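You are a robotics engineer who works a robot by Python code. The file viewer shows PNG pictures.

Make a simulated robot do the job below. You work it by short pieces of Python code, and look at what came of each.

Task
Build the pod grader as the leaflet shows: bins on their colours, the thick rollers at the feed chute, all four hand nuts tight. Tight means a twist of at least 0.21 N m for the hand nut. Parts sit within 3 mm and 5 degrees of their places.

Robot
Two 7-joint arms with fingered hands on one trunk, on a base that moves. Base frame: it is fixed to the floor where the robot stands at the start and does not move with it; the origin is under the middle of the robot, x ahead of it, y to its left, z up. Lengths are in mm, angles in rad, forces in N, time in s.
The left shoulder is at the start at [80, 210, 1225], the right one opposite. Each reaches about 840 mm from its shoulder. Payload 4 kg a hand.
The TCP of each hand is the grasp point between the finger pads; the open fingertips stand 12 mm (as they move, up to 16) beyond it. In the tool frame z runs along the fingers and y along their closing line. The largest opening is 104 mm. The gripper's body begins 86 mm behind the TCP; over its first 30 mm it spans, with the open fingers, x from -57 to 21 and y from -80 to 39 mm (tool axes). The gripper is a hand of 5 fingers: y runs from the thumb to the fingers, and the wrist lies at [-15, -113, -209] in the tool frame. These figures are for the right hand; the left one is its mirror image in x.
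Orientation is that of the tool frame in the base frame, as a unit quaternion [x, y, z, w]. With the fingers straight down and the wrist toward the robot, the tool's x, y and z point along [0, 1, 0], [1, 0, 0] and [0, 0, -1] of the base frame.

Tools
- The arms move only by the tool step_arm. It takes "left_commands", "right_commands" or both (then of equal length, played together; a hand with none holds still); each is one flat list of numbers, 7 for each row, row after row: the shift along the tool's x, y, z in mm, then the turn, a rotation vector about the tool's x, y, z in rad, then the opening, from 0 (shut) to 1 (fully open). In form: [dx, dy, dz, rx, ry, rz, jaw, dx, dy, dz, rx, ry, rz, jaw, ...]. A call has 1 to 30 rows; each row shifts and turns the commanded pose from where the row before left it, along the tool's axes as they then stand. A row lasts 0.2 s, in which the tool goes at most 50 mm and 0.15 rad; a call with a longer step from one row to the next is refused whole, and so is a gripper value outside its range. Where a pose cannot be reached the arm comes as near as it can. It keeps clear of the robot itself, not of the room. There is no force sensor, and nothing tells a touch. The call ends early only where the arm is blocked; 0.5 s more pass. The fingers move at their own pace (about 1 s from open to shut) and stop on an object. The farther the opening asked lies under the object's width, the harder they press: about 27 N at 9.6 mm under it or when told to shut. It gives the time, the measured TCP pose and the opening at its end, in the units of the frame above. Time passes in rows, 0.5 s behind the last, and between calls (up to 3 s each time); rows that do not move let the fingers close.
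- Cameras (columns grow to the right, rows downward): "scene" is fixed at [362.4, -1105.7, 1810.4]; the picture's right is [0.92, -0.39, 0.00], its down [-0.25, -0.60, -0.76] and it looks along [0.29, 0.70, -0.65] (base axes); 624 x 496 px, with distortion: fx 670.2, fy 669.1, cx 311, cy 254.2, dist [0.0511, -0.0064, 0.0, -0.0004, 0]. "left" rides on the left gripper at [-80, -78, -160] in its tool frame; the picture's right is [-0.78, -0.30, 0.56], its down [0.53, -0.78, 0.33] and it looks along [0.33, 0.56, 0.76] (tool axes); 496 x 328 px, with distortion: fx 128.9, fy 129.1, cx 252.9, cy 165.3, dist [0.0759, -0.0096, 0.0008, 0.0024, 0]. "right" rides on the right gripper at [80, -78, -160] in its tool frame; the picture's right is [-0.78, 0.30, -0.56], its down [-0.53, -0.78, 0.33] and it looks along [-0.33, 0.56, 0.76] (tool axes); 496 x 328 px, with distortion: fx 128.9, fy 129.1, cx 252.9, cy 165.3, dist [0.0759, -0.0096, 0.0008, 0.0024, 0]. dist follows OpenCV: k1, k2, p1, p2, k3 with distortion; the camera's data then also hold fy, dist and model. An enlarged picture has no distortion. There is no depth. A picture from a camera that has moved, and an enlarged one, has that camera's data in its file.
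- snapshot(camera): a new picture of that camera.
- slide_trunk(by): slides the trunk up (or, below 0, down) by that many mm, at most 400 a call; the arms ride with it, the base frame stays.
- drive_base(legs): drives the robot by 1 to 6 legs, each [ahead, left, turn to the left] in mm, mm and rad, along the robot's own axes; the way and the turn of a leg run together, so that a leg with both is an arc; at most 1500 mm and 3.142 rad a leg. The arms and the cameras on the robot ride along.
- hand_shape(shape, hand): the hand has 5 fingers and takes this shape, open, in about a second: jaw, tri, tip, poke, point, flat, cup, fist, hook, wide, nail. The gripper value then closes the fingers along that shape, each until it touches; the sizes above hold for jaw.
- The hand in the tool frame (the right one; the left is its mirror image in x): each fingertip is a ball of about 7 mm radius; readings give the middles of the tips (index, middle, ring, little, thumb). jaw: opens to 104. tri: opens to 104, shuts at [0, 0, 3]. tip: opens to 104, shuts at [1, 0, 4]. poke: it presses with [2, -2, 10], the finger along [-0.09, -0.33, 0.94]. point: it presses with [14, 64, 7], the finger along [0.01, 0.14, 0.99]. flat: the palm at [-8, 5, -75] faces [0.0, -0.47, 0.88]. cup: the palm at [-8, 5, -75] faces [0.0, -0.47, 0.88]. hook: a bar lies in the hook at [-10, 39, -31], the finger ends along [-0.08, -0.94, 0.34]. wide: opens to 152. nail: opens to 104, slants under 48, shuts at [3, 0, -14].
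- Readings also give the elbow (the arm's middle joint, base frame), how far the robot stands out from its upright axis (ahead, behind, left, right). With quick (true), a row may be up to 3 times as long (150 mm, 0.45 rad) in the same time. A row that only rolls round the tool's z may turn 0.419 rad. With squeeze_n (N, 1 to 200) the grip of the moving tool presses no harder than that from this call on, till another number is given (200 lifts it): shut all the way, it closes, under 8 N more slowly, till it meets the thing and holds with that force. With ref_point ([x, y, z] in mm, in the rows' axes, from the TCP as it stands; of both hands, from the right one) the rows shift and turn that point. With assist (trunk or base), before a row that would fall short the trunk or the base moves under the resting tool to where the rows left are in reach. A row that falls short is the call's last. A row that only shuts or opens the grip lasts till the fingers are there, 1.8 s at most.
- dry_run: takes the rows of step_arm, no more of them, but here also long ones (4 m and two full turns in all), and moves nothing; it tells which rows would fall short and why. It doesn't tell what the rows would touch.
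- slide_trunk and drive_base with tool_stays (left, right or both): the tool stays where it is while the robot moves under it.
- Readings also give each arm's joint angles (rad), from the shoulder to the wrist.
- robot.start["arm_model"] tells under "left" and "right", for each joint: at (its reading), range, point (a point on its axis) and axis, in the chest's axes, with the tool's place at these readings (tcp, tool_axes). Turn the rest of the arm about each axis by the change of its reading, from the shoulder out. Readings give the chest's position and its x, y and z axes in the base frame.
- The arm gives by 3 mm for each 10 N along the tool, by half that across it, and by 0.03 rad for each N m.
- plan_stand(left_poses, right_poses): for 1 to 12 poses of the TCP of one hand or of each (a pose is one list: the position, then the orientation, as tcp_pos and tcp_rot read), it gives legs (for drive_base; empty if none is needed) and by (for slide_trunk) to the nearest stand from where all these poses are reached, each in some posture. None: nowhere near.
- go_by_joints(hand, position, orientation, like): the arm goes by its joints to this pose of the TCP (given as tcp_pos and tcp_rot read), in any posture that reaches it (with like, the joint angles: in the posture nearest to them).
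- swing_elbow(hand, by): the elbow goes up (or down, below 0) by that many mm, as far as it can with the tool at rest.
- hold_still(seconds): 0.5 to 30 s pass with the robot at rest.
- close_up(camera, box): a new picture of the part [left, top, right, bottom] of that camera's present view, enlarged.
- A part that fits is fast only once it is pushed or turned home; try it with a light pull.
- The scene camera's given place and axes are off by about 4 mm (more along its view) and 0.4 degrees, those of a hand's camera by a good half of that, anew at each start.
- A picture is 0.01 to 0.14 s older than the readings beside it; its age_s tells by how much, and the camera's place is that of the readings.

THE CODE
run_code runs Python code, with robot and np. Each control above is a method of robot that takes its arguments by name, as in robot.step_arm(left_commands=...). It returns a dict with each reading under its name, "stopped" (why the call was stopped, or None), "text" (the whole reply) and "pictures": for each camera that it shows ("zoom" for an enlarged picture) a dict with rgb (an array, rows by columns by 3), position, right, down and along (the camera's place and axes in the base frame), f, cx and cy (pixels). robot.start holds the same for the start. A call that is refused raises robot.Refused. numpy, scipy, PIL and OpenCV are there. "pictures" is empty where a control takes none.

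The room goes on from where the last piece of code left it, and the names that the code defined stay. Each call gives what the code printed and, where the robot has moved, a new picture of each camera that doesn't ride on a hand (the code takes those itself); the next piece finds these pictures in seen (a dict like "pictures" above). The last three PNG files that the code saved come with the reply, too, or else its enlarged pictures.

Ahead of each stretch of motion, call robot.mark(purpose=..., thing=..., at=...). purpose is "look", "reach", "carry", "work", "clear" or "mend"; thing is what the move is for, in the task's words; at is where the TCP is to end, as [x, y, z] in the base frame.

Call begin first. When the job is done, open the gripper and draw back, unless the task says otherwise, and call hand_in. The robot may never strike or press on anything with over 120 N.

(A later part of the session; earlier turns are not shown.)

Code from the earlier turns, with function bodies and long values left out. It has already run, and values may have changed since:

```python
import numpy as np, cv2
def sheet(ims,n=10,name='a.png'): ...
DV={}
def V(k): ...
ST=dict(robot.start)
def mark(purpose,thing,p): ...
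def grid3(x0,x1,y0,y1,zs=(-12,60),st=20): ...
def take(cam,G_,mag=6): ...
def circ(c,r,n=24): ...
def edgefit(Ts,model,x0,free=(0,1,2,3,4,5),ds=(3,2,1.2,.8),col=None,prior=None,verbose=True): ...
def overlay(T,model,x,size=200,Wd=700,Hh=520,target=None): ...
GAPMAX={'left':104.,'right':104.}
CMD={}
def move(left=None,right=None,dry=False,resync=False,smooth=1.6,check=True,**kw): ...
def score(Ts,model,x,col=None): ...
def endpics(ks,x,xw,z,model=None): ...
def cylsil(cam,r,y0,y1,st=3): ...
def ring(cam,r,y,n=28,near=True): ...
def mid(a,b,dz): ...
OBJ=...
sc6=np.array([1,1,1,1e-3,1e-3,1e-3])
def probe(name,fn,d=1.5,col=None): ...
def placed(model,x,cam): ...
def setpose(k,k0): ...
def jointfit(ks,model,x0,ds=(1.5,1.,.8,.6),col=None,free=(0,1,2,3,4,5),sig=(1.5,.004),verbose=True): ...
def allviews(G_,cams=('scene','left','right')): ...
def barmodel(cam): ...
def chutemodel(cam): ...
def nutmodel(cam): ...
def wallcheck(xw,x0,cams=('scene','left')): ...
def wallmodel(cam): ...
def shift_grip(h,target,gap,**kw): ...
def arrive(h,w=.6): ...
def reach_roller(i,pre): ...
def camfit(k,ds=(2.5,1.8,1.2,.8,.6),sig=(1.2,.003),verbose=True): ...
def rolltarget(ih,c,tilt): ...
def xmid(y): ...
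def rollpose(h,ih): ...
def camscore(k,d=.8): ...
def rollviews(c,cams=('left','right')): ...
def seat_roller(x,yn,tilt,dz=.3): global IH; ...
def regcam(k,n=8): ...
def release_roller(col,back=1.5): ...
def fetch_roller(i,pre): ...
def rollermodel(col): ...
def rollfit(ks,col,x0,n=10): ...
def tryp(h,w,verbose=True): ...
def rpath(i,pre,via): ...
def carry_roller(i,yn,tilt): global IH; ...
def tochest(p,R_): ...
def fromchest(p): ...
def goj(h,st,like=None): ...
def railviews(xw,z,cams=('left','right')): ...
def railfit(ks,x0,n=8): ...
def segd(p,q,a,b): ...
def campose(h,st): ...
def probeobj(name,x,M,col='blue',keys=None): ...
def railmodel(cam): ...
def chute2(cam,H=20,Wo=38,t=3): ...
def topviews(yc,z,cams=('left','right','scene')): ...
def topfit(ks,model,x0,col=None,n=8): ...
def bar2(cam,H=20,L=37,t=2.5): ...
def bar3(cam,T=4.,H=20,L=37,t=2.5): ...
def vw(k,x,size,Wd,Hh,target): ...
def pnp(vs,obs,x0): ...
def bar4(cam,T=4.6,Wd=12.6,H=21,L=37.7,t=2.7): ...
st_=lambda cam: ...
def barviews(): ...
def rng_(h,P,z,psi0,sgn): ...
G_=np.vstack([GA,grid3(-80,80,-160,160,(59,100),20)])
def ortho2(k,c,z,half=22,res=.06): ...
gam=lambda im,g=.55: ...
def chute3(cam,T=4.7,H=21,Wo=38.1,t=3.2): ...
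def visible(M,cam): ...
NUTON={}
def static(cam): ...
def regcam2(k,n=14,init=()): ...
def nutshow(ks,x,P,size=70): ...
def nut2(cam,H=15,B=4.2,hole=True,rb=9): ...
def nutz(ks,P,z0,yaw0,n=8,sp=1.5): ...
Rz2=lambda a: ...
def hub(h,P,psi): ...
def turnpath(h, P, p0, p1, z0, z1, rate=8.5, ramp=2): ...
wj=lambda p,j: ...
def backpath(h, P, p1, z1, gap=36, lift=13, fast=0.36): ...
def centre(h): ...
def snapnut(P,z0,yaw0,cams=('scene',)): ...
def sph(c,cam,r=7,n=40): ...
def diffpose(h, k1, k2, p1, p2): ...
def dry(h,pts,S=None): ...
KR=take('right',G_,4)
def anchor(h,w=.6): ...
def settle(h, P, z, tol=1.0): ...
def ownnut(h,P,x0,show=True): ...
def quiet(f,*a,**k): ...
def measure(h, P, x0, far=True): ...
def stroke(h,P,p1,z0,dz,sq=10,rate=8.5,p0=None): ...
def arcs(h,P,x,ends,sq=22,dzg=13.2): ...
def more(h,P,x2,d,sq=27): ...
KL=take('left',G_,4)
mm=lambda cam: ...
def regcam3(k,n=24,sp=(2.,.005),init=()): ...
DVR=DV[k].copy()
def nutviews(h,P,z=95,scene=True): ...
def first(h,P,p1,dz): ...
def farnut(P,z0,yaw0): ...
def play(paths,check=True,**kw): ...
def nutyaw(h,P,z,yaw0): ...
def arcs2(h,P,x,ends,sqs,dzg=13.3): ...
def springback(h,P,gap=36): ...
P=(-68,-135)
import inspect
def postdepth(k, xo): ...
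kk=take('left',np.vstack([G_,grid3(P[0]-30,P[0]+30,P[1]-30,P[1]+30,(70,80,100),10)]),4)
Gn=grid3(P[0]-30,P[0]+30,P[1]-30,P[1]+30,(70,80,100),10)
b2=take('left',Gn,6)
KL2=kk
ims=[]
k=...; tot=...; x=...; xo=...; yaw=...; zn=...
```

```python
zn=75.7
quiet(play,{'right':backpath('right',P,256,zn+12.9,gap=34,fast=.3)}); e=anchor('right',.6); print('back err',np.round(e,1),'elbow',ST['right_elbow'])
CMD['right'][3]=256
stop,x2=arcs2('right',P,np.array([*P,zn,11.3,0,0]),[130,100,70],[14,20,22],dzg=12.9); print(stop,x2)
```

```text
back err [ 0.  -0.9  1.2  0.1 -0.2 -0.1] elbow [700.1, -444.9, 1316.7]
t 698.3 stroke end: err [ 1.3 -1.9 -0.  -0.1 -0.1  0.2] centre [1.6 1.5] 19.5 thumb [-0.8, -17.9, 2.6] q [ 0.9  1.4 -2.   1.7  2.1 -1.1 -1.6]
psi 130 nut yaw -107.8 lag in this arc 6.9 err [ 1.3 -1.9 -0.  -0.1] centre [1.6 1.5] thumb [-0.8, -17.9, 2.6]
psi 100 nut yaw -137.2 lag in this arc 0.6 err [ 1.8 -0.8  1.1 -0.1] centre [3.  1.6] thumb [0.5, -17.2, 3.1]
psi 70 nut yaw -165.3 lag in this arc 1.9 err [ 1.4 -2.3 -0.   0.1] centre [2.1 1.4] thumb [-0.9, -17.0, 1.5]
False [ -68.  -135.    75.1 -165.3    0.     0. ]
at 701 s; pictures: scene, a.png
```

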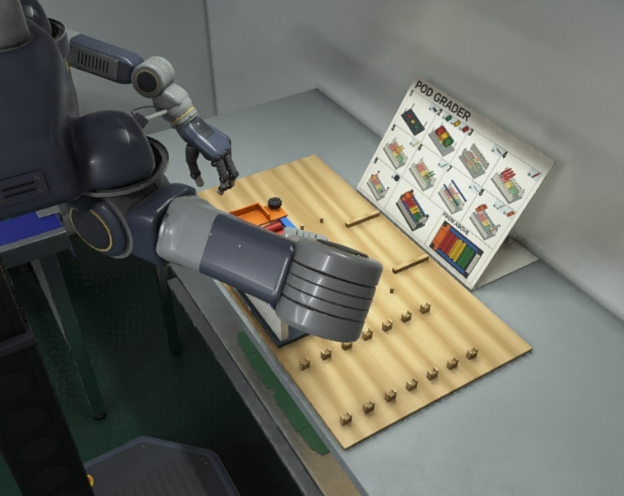

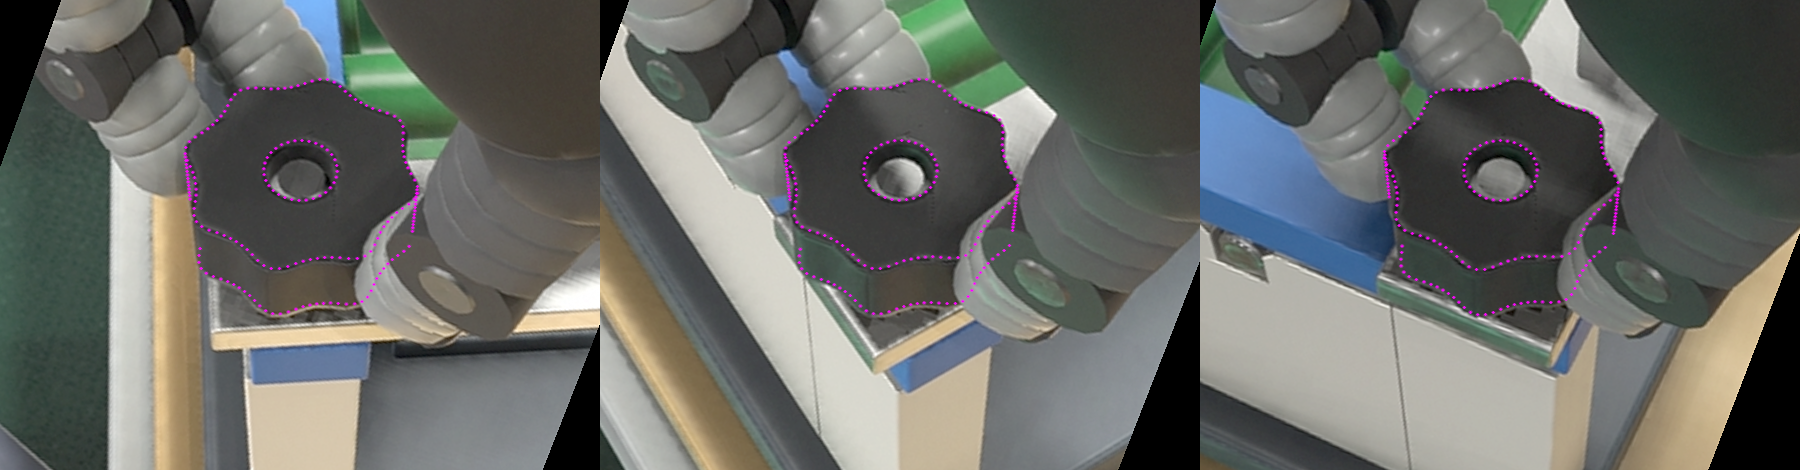

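```python
zn=75.2
quiet(play,{'right':backpath('right',P,217,zn+12.9,gap=34,fast=.3)}); e=anchor('right',.6); print('back err',np.round(e,1),'elbow',ST['right_elbow'])
CMD['right'][3]=217
stop,x2=arcs2('right',P,np.array([*P,zn,14.7,0,0]),[172,150,130,112],[22,22,27,27],dzg=12.9); print(stop,x2)
```

```text
back err [ 1.7  0.2  1.   0.4 -0.2  0.2] elbow [697.4, -478.4, 1302.9]
t 708.0 stroke end: err [0.1 0.4 0.9 0.3 0.2 0.2] centre [1.1 0.5] 18.4 thumb [-3.3, -17.3, 2.3] q [ 0.6  1.4 -2.   1.5  2.  -1.5 -2.1]
psi 172 nut yaw -16.1 lag in this arc 14.2 err [0.1 0.4 0.9 0.3] centre [1.1 0.5] thumb [-3.3, -17.3, 2.3]
psi 150 nut yaw -34.4 lag in this arc 3.7 err [0.4 1.  0.9 0.5] centre [0.8 0.3] thumb [-3.3, -17.3, 2.3]
psi 130 nut yaw -50.2 lag in this arc 4.2 err [ 1.7 -0.   0.7  1. ] centre [-0.1  0.7] thumb [-3.3, -17.3, 2.3]
psi 112 nut yaw -53.0 lag in this arc 15.2 err [ 4.2 -0.5  1.2  0.9] centre [4.1 0.8] thumb [-5.0, -15.3, 1.8]
True [ -68.  -135.    74.8  -53.     0.     0. ]
at 712 s; pictures: scene, a.png
```

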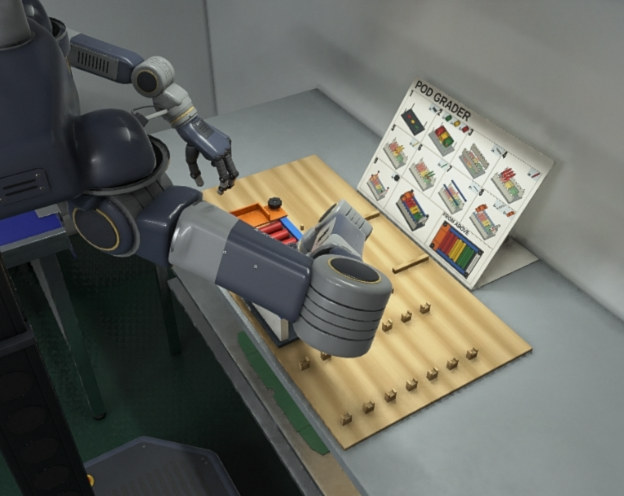

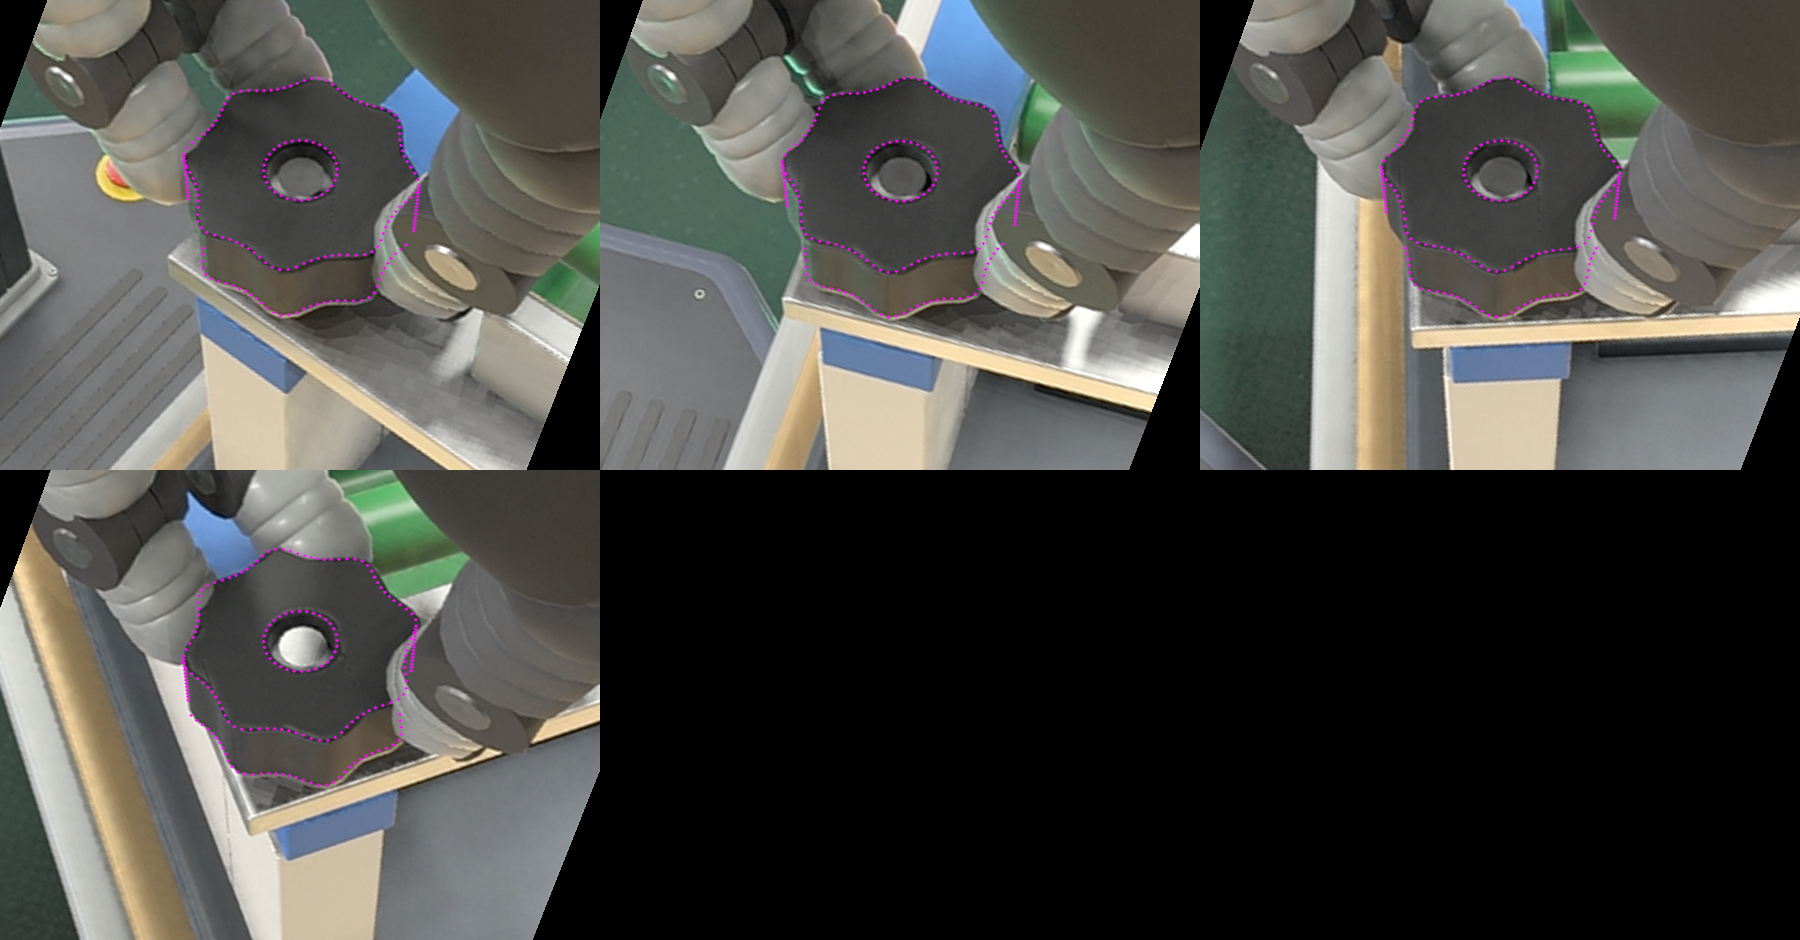

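```python
k1,k2=springback('right',P,32)
xo,k=nutyaw('right',P,75.2,-53); print(xo); x,b=farnut(P,75.2,xo[3]); print(x)
sheet([gam(overlay(V(k),nut2,xo,70,800,600),.6),gam(overlay(V(b),nut2,x,70,800,600),.6)],2)
```

```text
R443 scores [727, 727, 726, 725, 573, 573, 532, 504] dv [1.9, -1.0, 2.0, 2.0, 1.6, -4.6]
right at [-67.83, -135.79, 88.34, 112.33, -0.11, 0.03] gap 33.1 elbow [-170.9 -465.6  412. ] q [0.99, 1.433, -2.028, 1.801, 2.016, -0.944, -1.419]
   err [-0.69, -0.78, 0.6, 0.33, -0.11, 0.03]
   tips [[9.3, 22.8, 4.3], [-7.9, 22.6, 3.9], [-25.1, -6.2, -56.5], [-35.5, -8.0, -64.8], [-0.5, -24.8, 3.5]]
match 952/1287 shift [-3.73, -0.83, -0.05] turn mrad [1.42, 0.34, -17.03]
reading change [-4.89, -0.3, -0.6, -0.58, 0.11, -0.03]
force on hand N [24.9  5.5  0.2] twist about TCP 0.57, about the post 0.61 N m
[ -66.4 -135.1   75.2  -53.9    0.     0. ]
[ -68.  -135.    74.8  -58.8    0.     0. ]
at 713 s; pictures: scene, a.png
```

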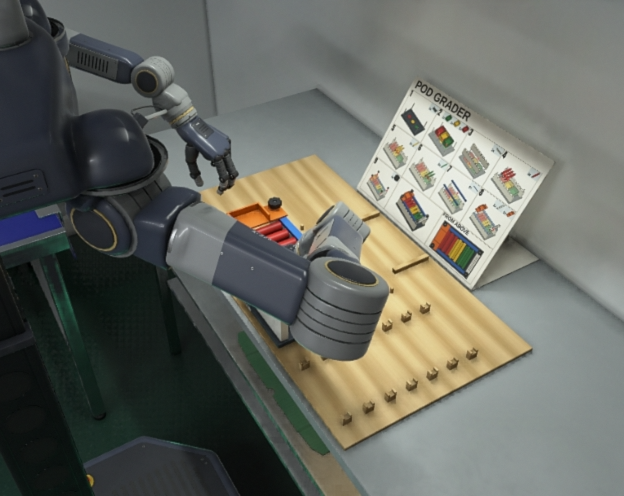

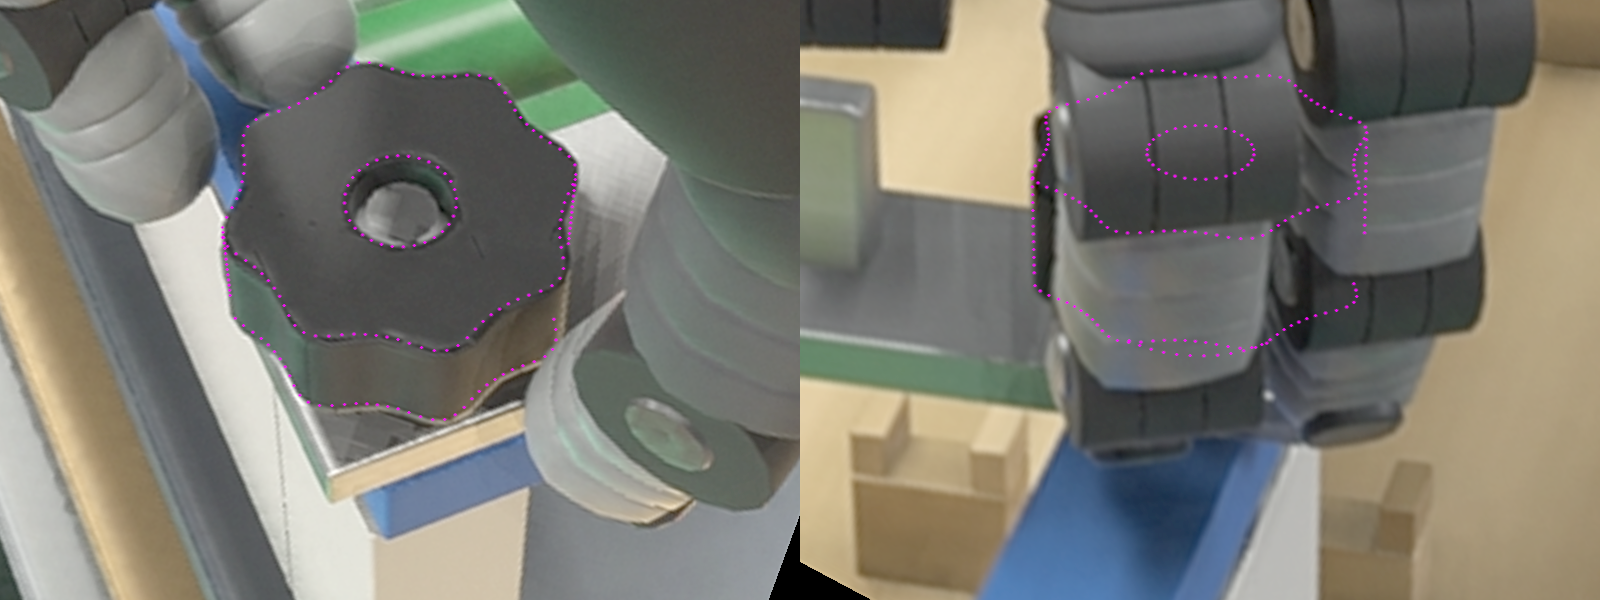

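```python
print(dry('right',[(-68,-136,150,110),(-90,-200,200,85),(-110,-270,230,60)])['text'][:200]); print(dry('left',[(-60,215,175,-55),(-110,275,230,-55)])['text'][:200])
mark('clear','pod grader',[-110,-270,230])
c=CMD['right'].copy()
move(right=[(c[0],c[1],125,112,0,0,36,14),(-85,-190,190,92,0,0,80,30,.13),(-110,-270,230,60,0,0,GAPMAX['right'],30,.13)],
     left=[(-50,203,160,-55,0,0,50,10),(-110,275,230,-55,0,0,GAPMAX['left'],18)],smooth=1.2)
print(ST['text'][:900])
```

```text
3 every row is in reach | right fingertips at the last pose, as now bent (base frame): [[621.0, -416.0, 1101.0], [637.0, -422.0, 1101.0], [642.0, -456.0, 1162.0], [651.0, -461.0, 1170.0], [612.0, -464.0, 1102.0]]
every row is in reach
right fingertips at the last pose, as now bent (base frame): [[621.0, -416.0, 1101.0], [637.0, -422.0, 1101.0], [642.0, -456.0, 1162.0], [651.0, -461.0, 1170.0], [612.0, -464.0, 
2 every row is in reach | left fingertips at the last pose, as now bent (base frame): [[551.0, 73.0, 1102.0], [564.0, 86.0, 1101.0], [553.0, 120.0, 1161.0], [560.0, 129.0, 1167.0], [521.0, 118.0, 1102.0]]
every row is in reach
left fingertips at the last pose, as now bent (base frame): [[551.0, 73.0, 1102.0], [564.0, 86.0, 1101.0], [553.0, 120.0, 1161.0], [560.0, 129.0, 1167.0], [521.0, 118.0, 1102.0]]
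right hand would fall short: row 12 (row 12: the arm would meet the robot's body; short by 5.0 mm and 0.035 rad; another posture of the arm reaches the last pose; with assist the robot looks for a place from which the rows are in reach)
left fingertips at the last pose, as now bent (base frame): [[551.0, 73.0, 1102.0], [564.0, 86.0, 1101.0], [553.0, 120.0, 1161.0], [561.0, 129.0, 1167.0], [521.0, 118.0, 1102.0]]
right fingertips at the last pose, as now bent (base frame): [[621.0, -416.0, 1101.0], [637.0, -422.0, 1101.0], [642.0, -456.0, 1162.0], [651.0, -461.0, 1170.0], [612.0, -464.0, 1102.0]]
Traceback (most recent call last):
  File "code199", line 4, in <module>
    move(right=[(c[0],c[1],125,112,0,0,36,14),(-85,-190,190,92,0,0,80,30,.13),(-110,-270,230,60,0,0,GAPMAX['right'],30,.13)],
    ~~~~^^^^^^^^^^^^^^^^^^^^^^^^^^^^^^^^^^^^^^^^^^^^^^^^^^^^^^^^^^^^^^^^^^^^^^^^^^^^^^^^^^^^^^^^^^^^^^^^^^^^^^^^^^^^^^^^^^^^^
  File "code16", line 40, in move
    if 'every row is in reach' not in d['text']: print(d['text']); raise RuntimeError('not in reach')
                                                                   ^^^^^^^^^^^^^^^^^^^^^^^^^^^^^^^^^^
RuntimeError: not in reach
at 713 s; pictures: scene
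```

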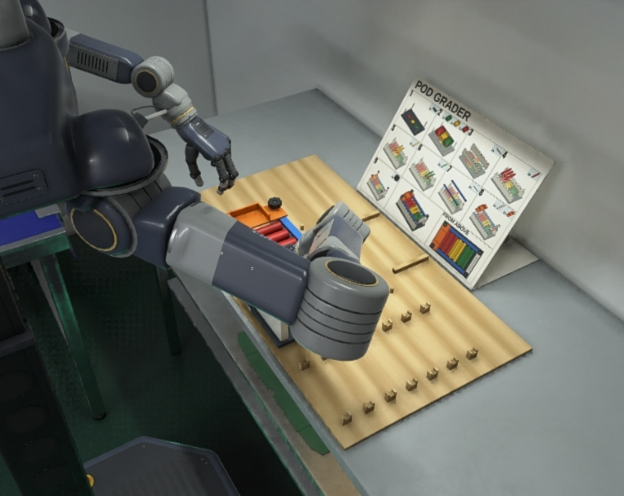

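```python
print(CMD)
c=CMD['right'].copy()
mark('clear','pod grader',[-60,-290,195])
move(right=[(c[0],c[1],125,112,0,0,36,14),(-66,-200,175,100,0,0,80,28,.12),(-60,-290,195,85,0,0,GAPMAX['right'],28,.12)],
     left=[(-50,203,160,-55,0,0,50,10),(-85,280,205,-55,0,0,GAPMAX['left'],16)],smooth=1.2)
print(ST['text'][:900])
```

```text
{'left': array([-45., 195., 135., -55.,   0.,   0.]), 'right': array([ -67.1, -135. ,   87.7,  112. ,    0. ,    0. ])}
t 716.0 11 rows
left at [-86.13, 280.61, 205.84, -54.87, -0.04, -0.11] gap 102.9 elbow [-417.5  500.7  439.9] q [1.826, 1.546, -1.703, 2.159, 1.915, -0.97, -0.778]
   err [-1.13, 0.61, 0.84, 0.13, -0.04, -0.11]
right at [-60.11, -290.02, 196.84, 85.37, -0.0, 0.0] gap 97.8 elbow [-329.4 -507.   475.1] q [1.541, 1.656, -1.796, 1.834, 2.255, -1.159, -1.424]
   err [-0.11, -0.02, 1.84, 0.37, -0.0, 0.0]
time: 716.0
left_tcp_pos: [564.7, 107.7, 1079.3]
left_tcp_rot: [0.929, 0.37, -0.001, 0.0]
left_finger_gap: 102.9
left_shape: tri
left_fingertips: [[-8.2, 55.8, 2.8], [7.5, 59.0, 3.6], [24.9, -7.2, -56.3], [36.3, -8.1, -62.5], [0.1, -59.0, 1.7]]
left_joint angles: [1.826, 1.546, -1.703, 2.159, 1.915, -0.97, -0.778]
left_elbow: [205.0, 277.7, 1313.4]
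right_tcp_pos: [672.8, -453.2, 1070.3]
right_tcp_rot: [-0.032, 0.999, 0.0, 0.0]
right_finger_gap: 97.8
right_shape: tri
right_fingertips: [[8.9, 57.6, 2.6], [-8.7, 59.7, 4.2], [-24.8, -7.0, -54.8], [-36.7, -8.8, -61.5], [0.1, -59.4, 2.2]]
right_joint angles: [1.541, 1.656, -1.796, 1.834, 2.255, -1.159, -1.424]
right_elbow: [437.6, -706.8, 1348.6]
left joints allow a turn about the tool's z of: [3.142, -0.175]
right joints allow a turn about the tool's z of: [0.524, -2.443]
trunk travel left (down, up): [-695.0, 145.0]
robot x, y, heading: [293
at 716 s; pictures: scene
```

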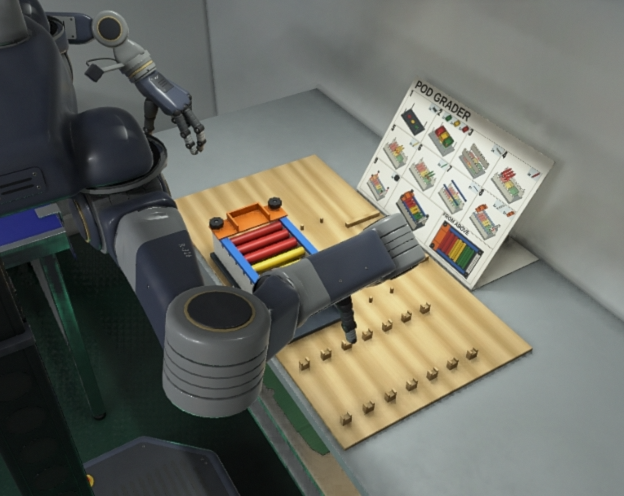

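```python
print(list(OBJ.keys()) if hasattr(OBJ,'keys') else len(OBJ), NUTON)
GA=grid3(-100,100,-175,175,(0,95),25)
kr=take('right',GA,5); kl=take('left',GA,5); ksn=take('scene',GA,6)
regcam2(kr,init=[DVR,DV[KR]]); regcam2(kl,init=[DV[KL],DV[KL2]])
none=lambda cam: np.array([[0,0,-500.]])
ims=[gam(overlay(V(q),none,np.zeros(6),330,900,800,target=[0,0,50]),.75) for q in (kr,kl)]
ims+=[gam(overlay(V(ksn),none,np.zeros(6),380,900,800,target=[0,0,50]),.8)]
z=robot.close_up(camera='scene',box=[350,70,560,300])['pictures']['zoom']['rgb']; ims.append(cv2.resize(z,(900,800)))
sheet(ims,2)
```

```text
['wN', 'wF', 'R0', 'R1', 'R2', 'R3', 'R4', 'R5', 'R6', 'railA', 'railB', 'bar', 'nFL', 'chute', 'nNL', 'nFR'] {'pFL': 1, 'pNL': 1, 'pFR': 1}
R447 scores [1086, 1086, 1086, 1086, 815, 609] dv [2.0, -2.1, 2.3, -1.0, 0.4, -0.3]
L448 scores [1220, 1218, 1218, 1218, 762, 526] dv [2.3, -0.2, -0.8, 0.0, -3.5, 0.0]
at 721 s; pictures: a.png
```

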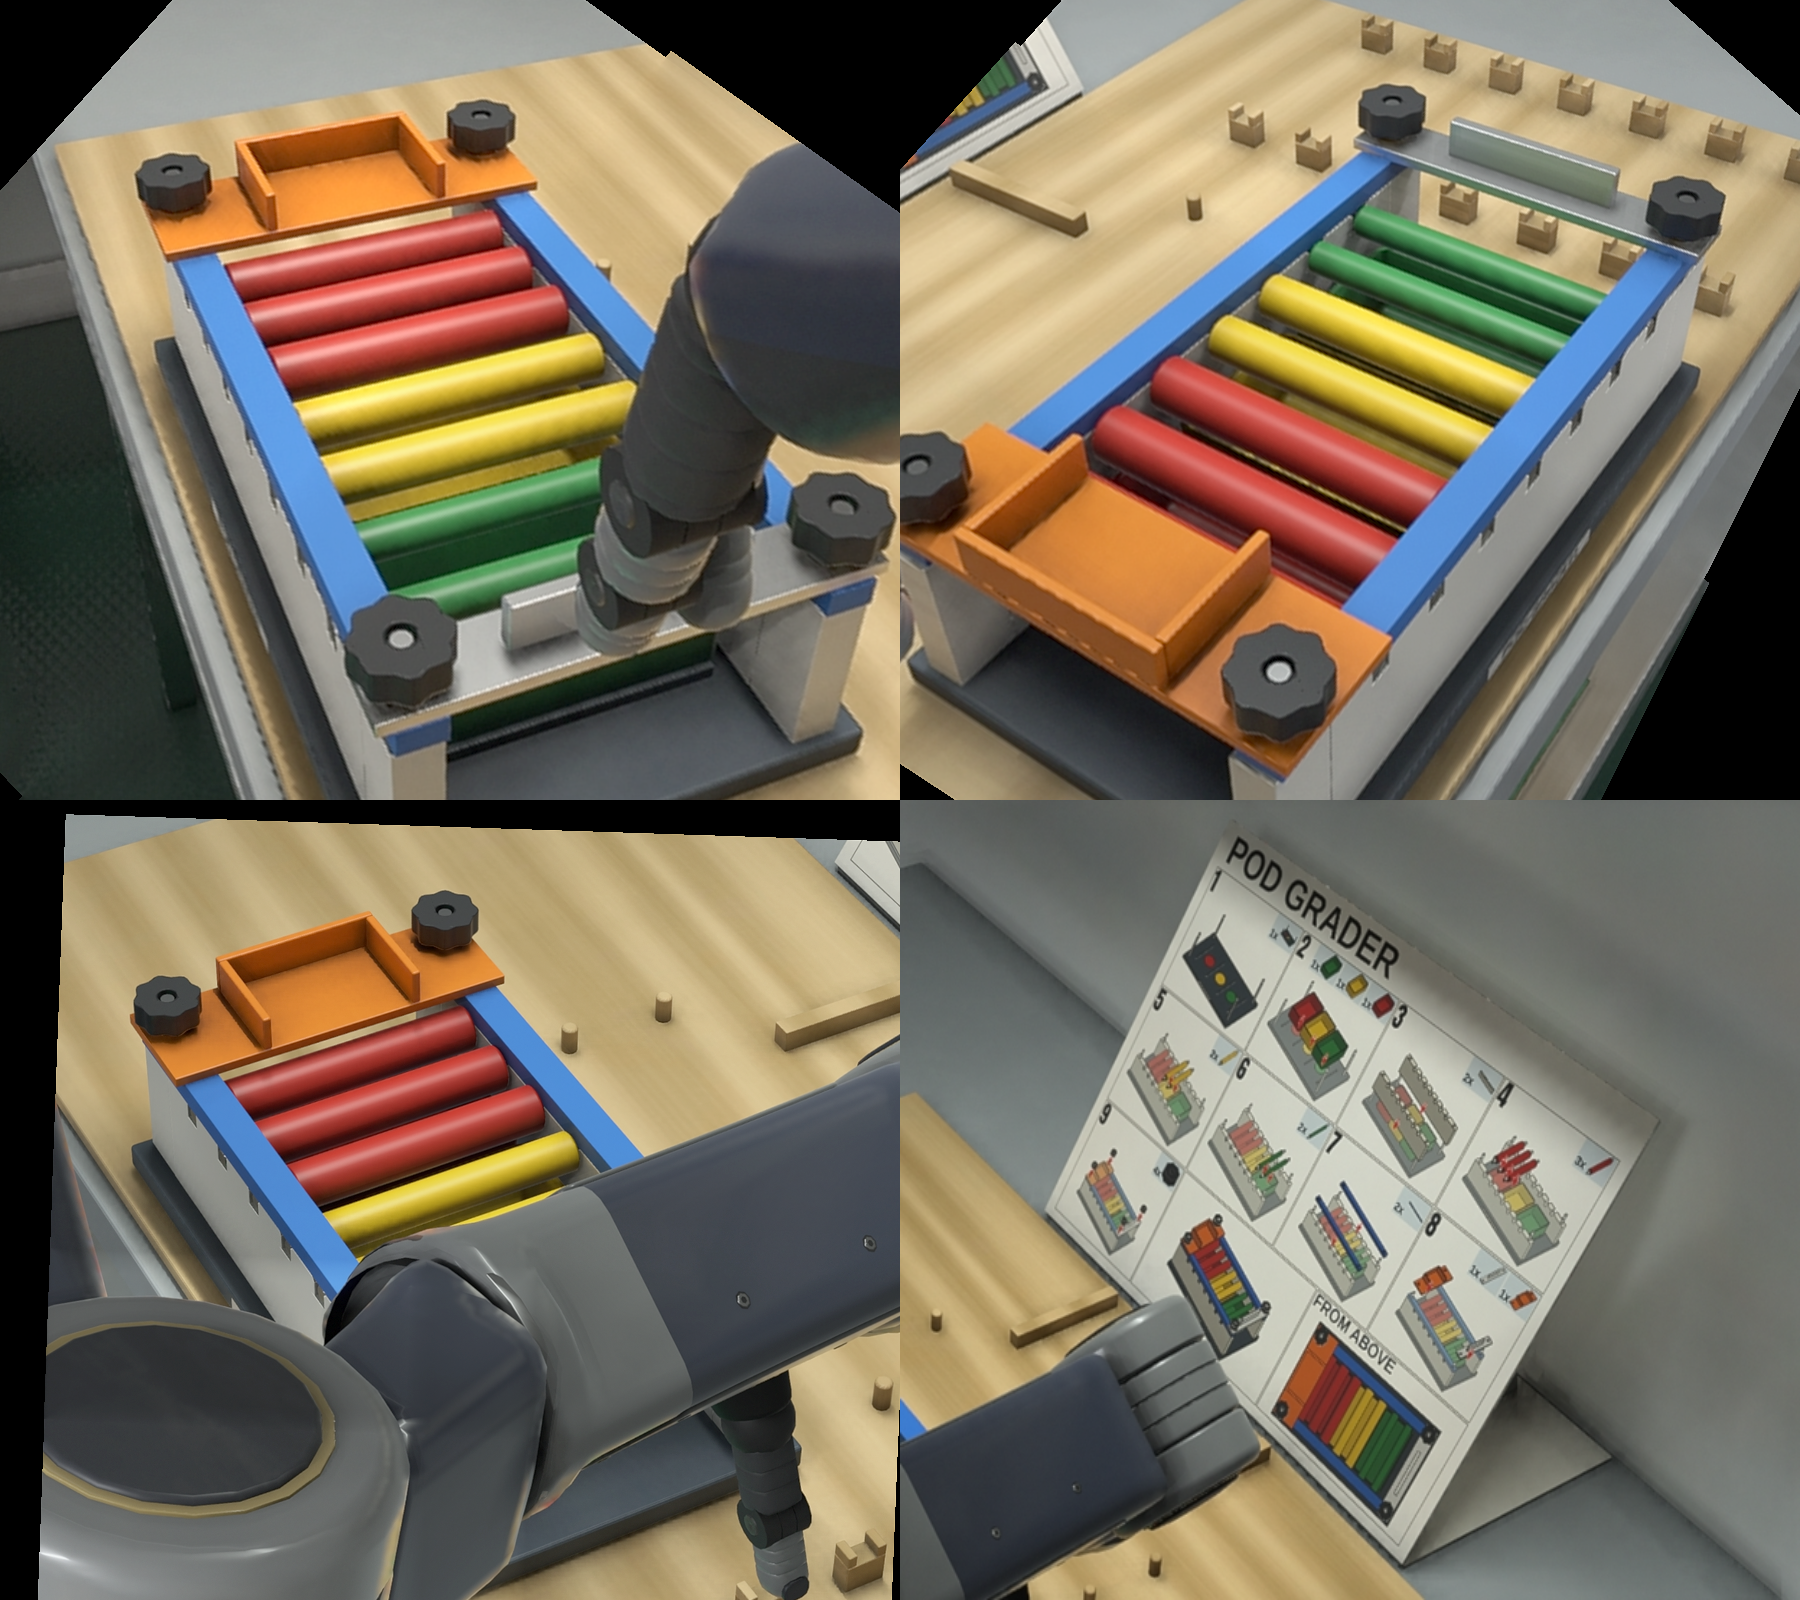

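```python
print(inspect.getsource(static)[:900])
for nm,Pp in (('FL',(68,135)),('NL',(-68,135)),('FR',(68,-135)),('NR',(-68,-135))):
    best=None
    for y0 in (0,15,30):
        x=edgefit([V(kr),V(kl)],nut2,np.array([*Pp,75.2,y0,0,0.]),free=(0,1,2,3),ds=(2.5,1.5,.8),verbose=False); s=score([V(kr),V(kl)],nut2,x,None)
        if best is None or s>best[0]: best=(s,x)
    print(nm,int(best[0]),np.round(best[1][:4],1))
ims=[gam(overlay(V(q),static,np.zeros(6),330,900,800,target=[0,0,50]),.75) for q in (kr,kl)]
s0=robot.start['pictures']['scene']['rgb']; s1=robot.snapshot(camera='scene')['pictures']['scene']['rgb']
ims+=[cv2.resize(s0,(900,800)),cv2.resize(((s0.astype(int)+s1)//2).astype(np.uint8),(900,800))]
sheet(ims,2)
```

```text
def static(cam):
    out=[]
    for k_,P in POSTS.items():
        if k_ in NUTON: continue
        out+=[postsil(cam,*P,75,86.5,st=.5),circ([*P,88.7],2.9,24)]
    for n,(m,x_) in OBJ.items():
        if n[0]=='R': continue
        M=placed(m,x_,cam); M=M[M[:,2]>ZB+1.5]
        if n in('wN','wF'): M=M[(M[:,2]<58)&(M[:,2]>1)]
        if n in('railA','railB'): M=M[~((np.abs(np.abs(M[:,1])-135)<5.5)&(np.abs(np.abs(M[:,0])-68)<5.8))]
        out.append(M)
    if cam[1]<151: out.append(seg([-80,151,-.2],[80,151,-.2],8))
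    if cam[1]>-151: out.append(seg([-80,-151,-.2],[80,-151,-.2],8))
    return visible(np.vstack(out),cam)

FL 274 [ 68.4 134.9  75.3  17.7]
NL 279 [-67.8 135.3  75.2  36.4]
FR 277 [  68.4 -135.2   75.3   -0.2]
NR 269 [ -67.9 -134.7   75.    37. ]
at 723 s; pictures: a.png
```

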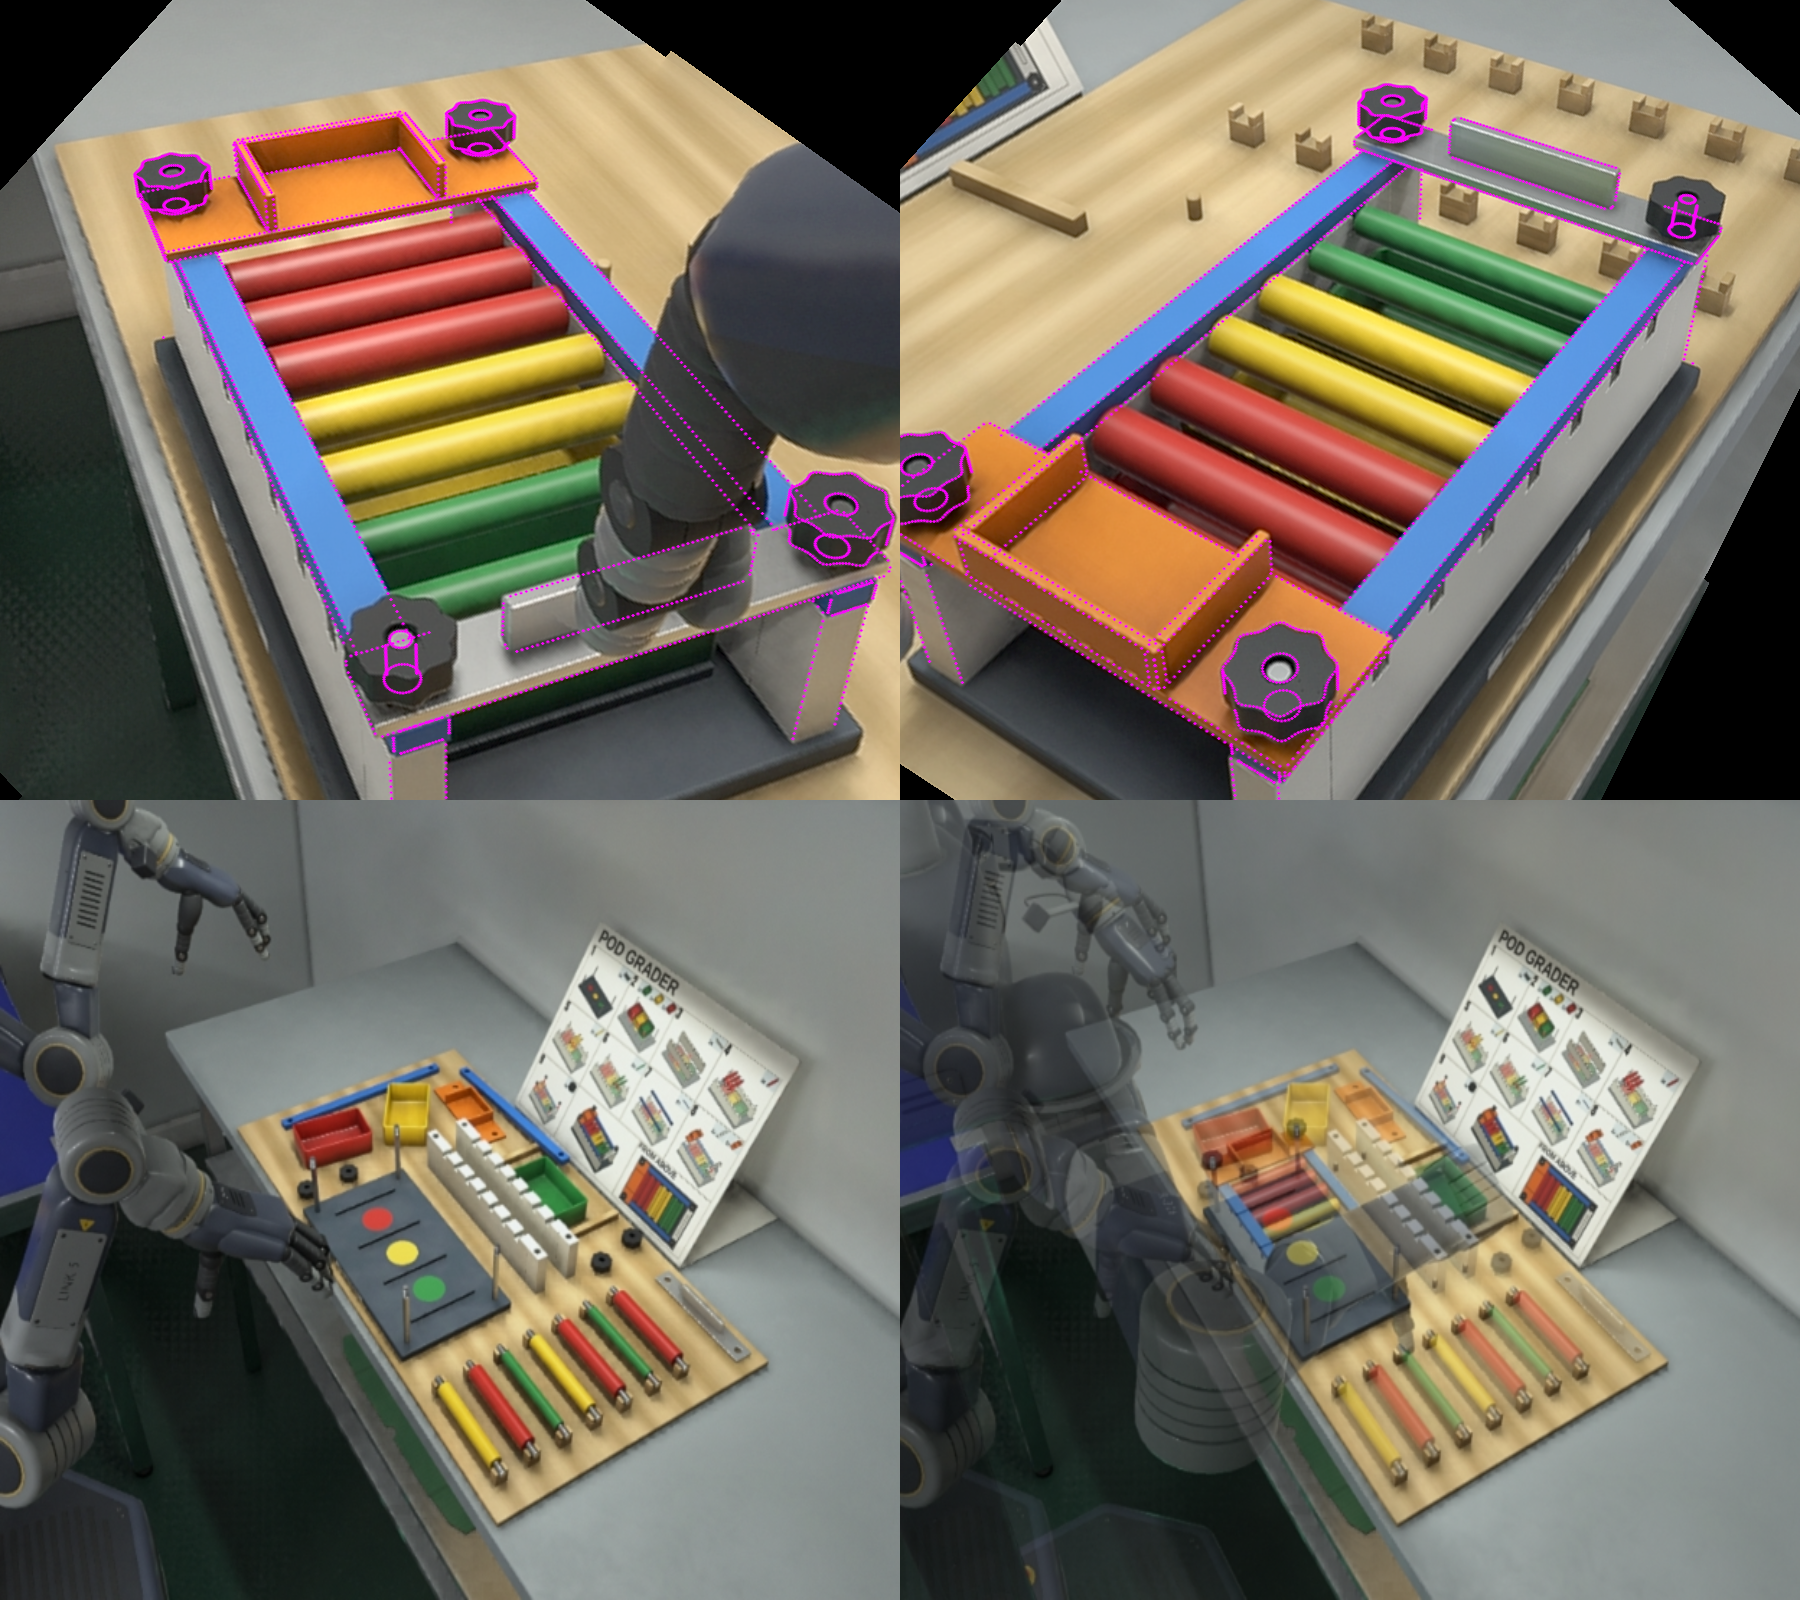

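Request:
hand_in()

```text
Handed in.
```

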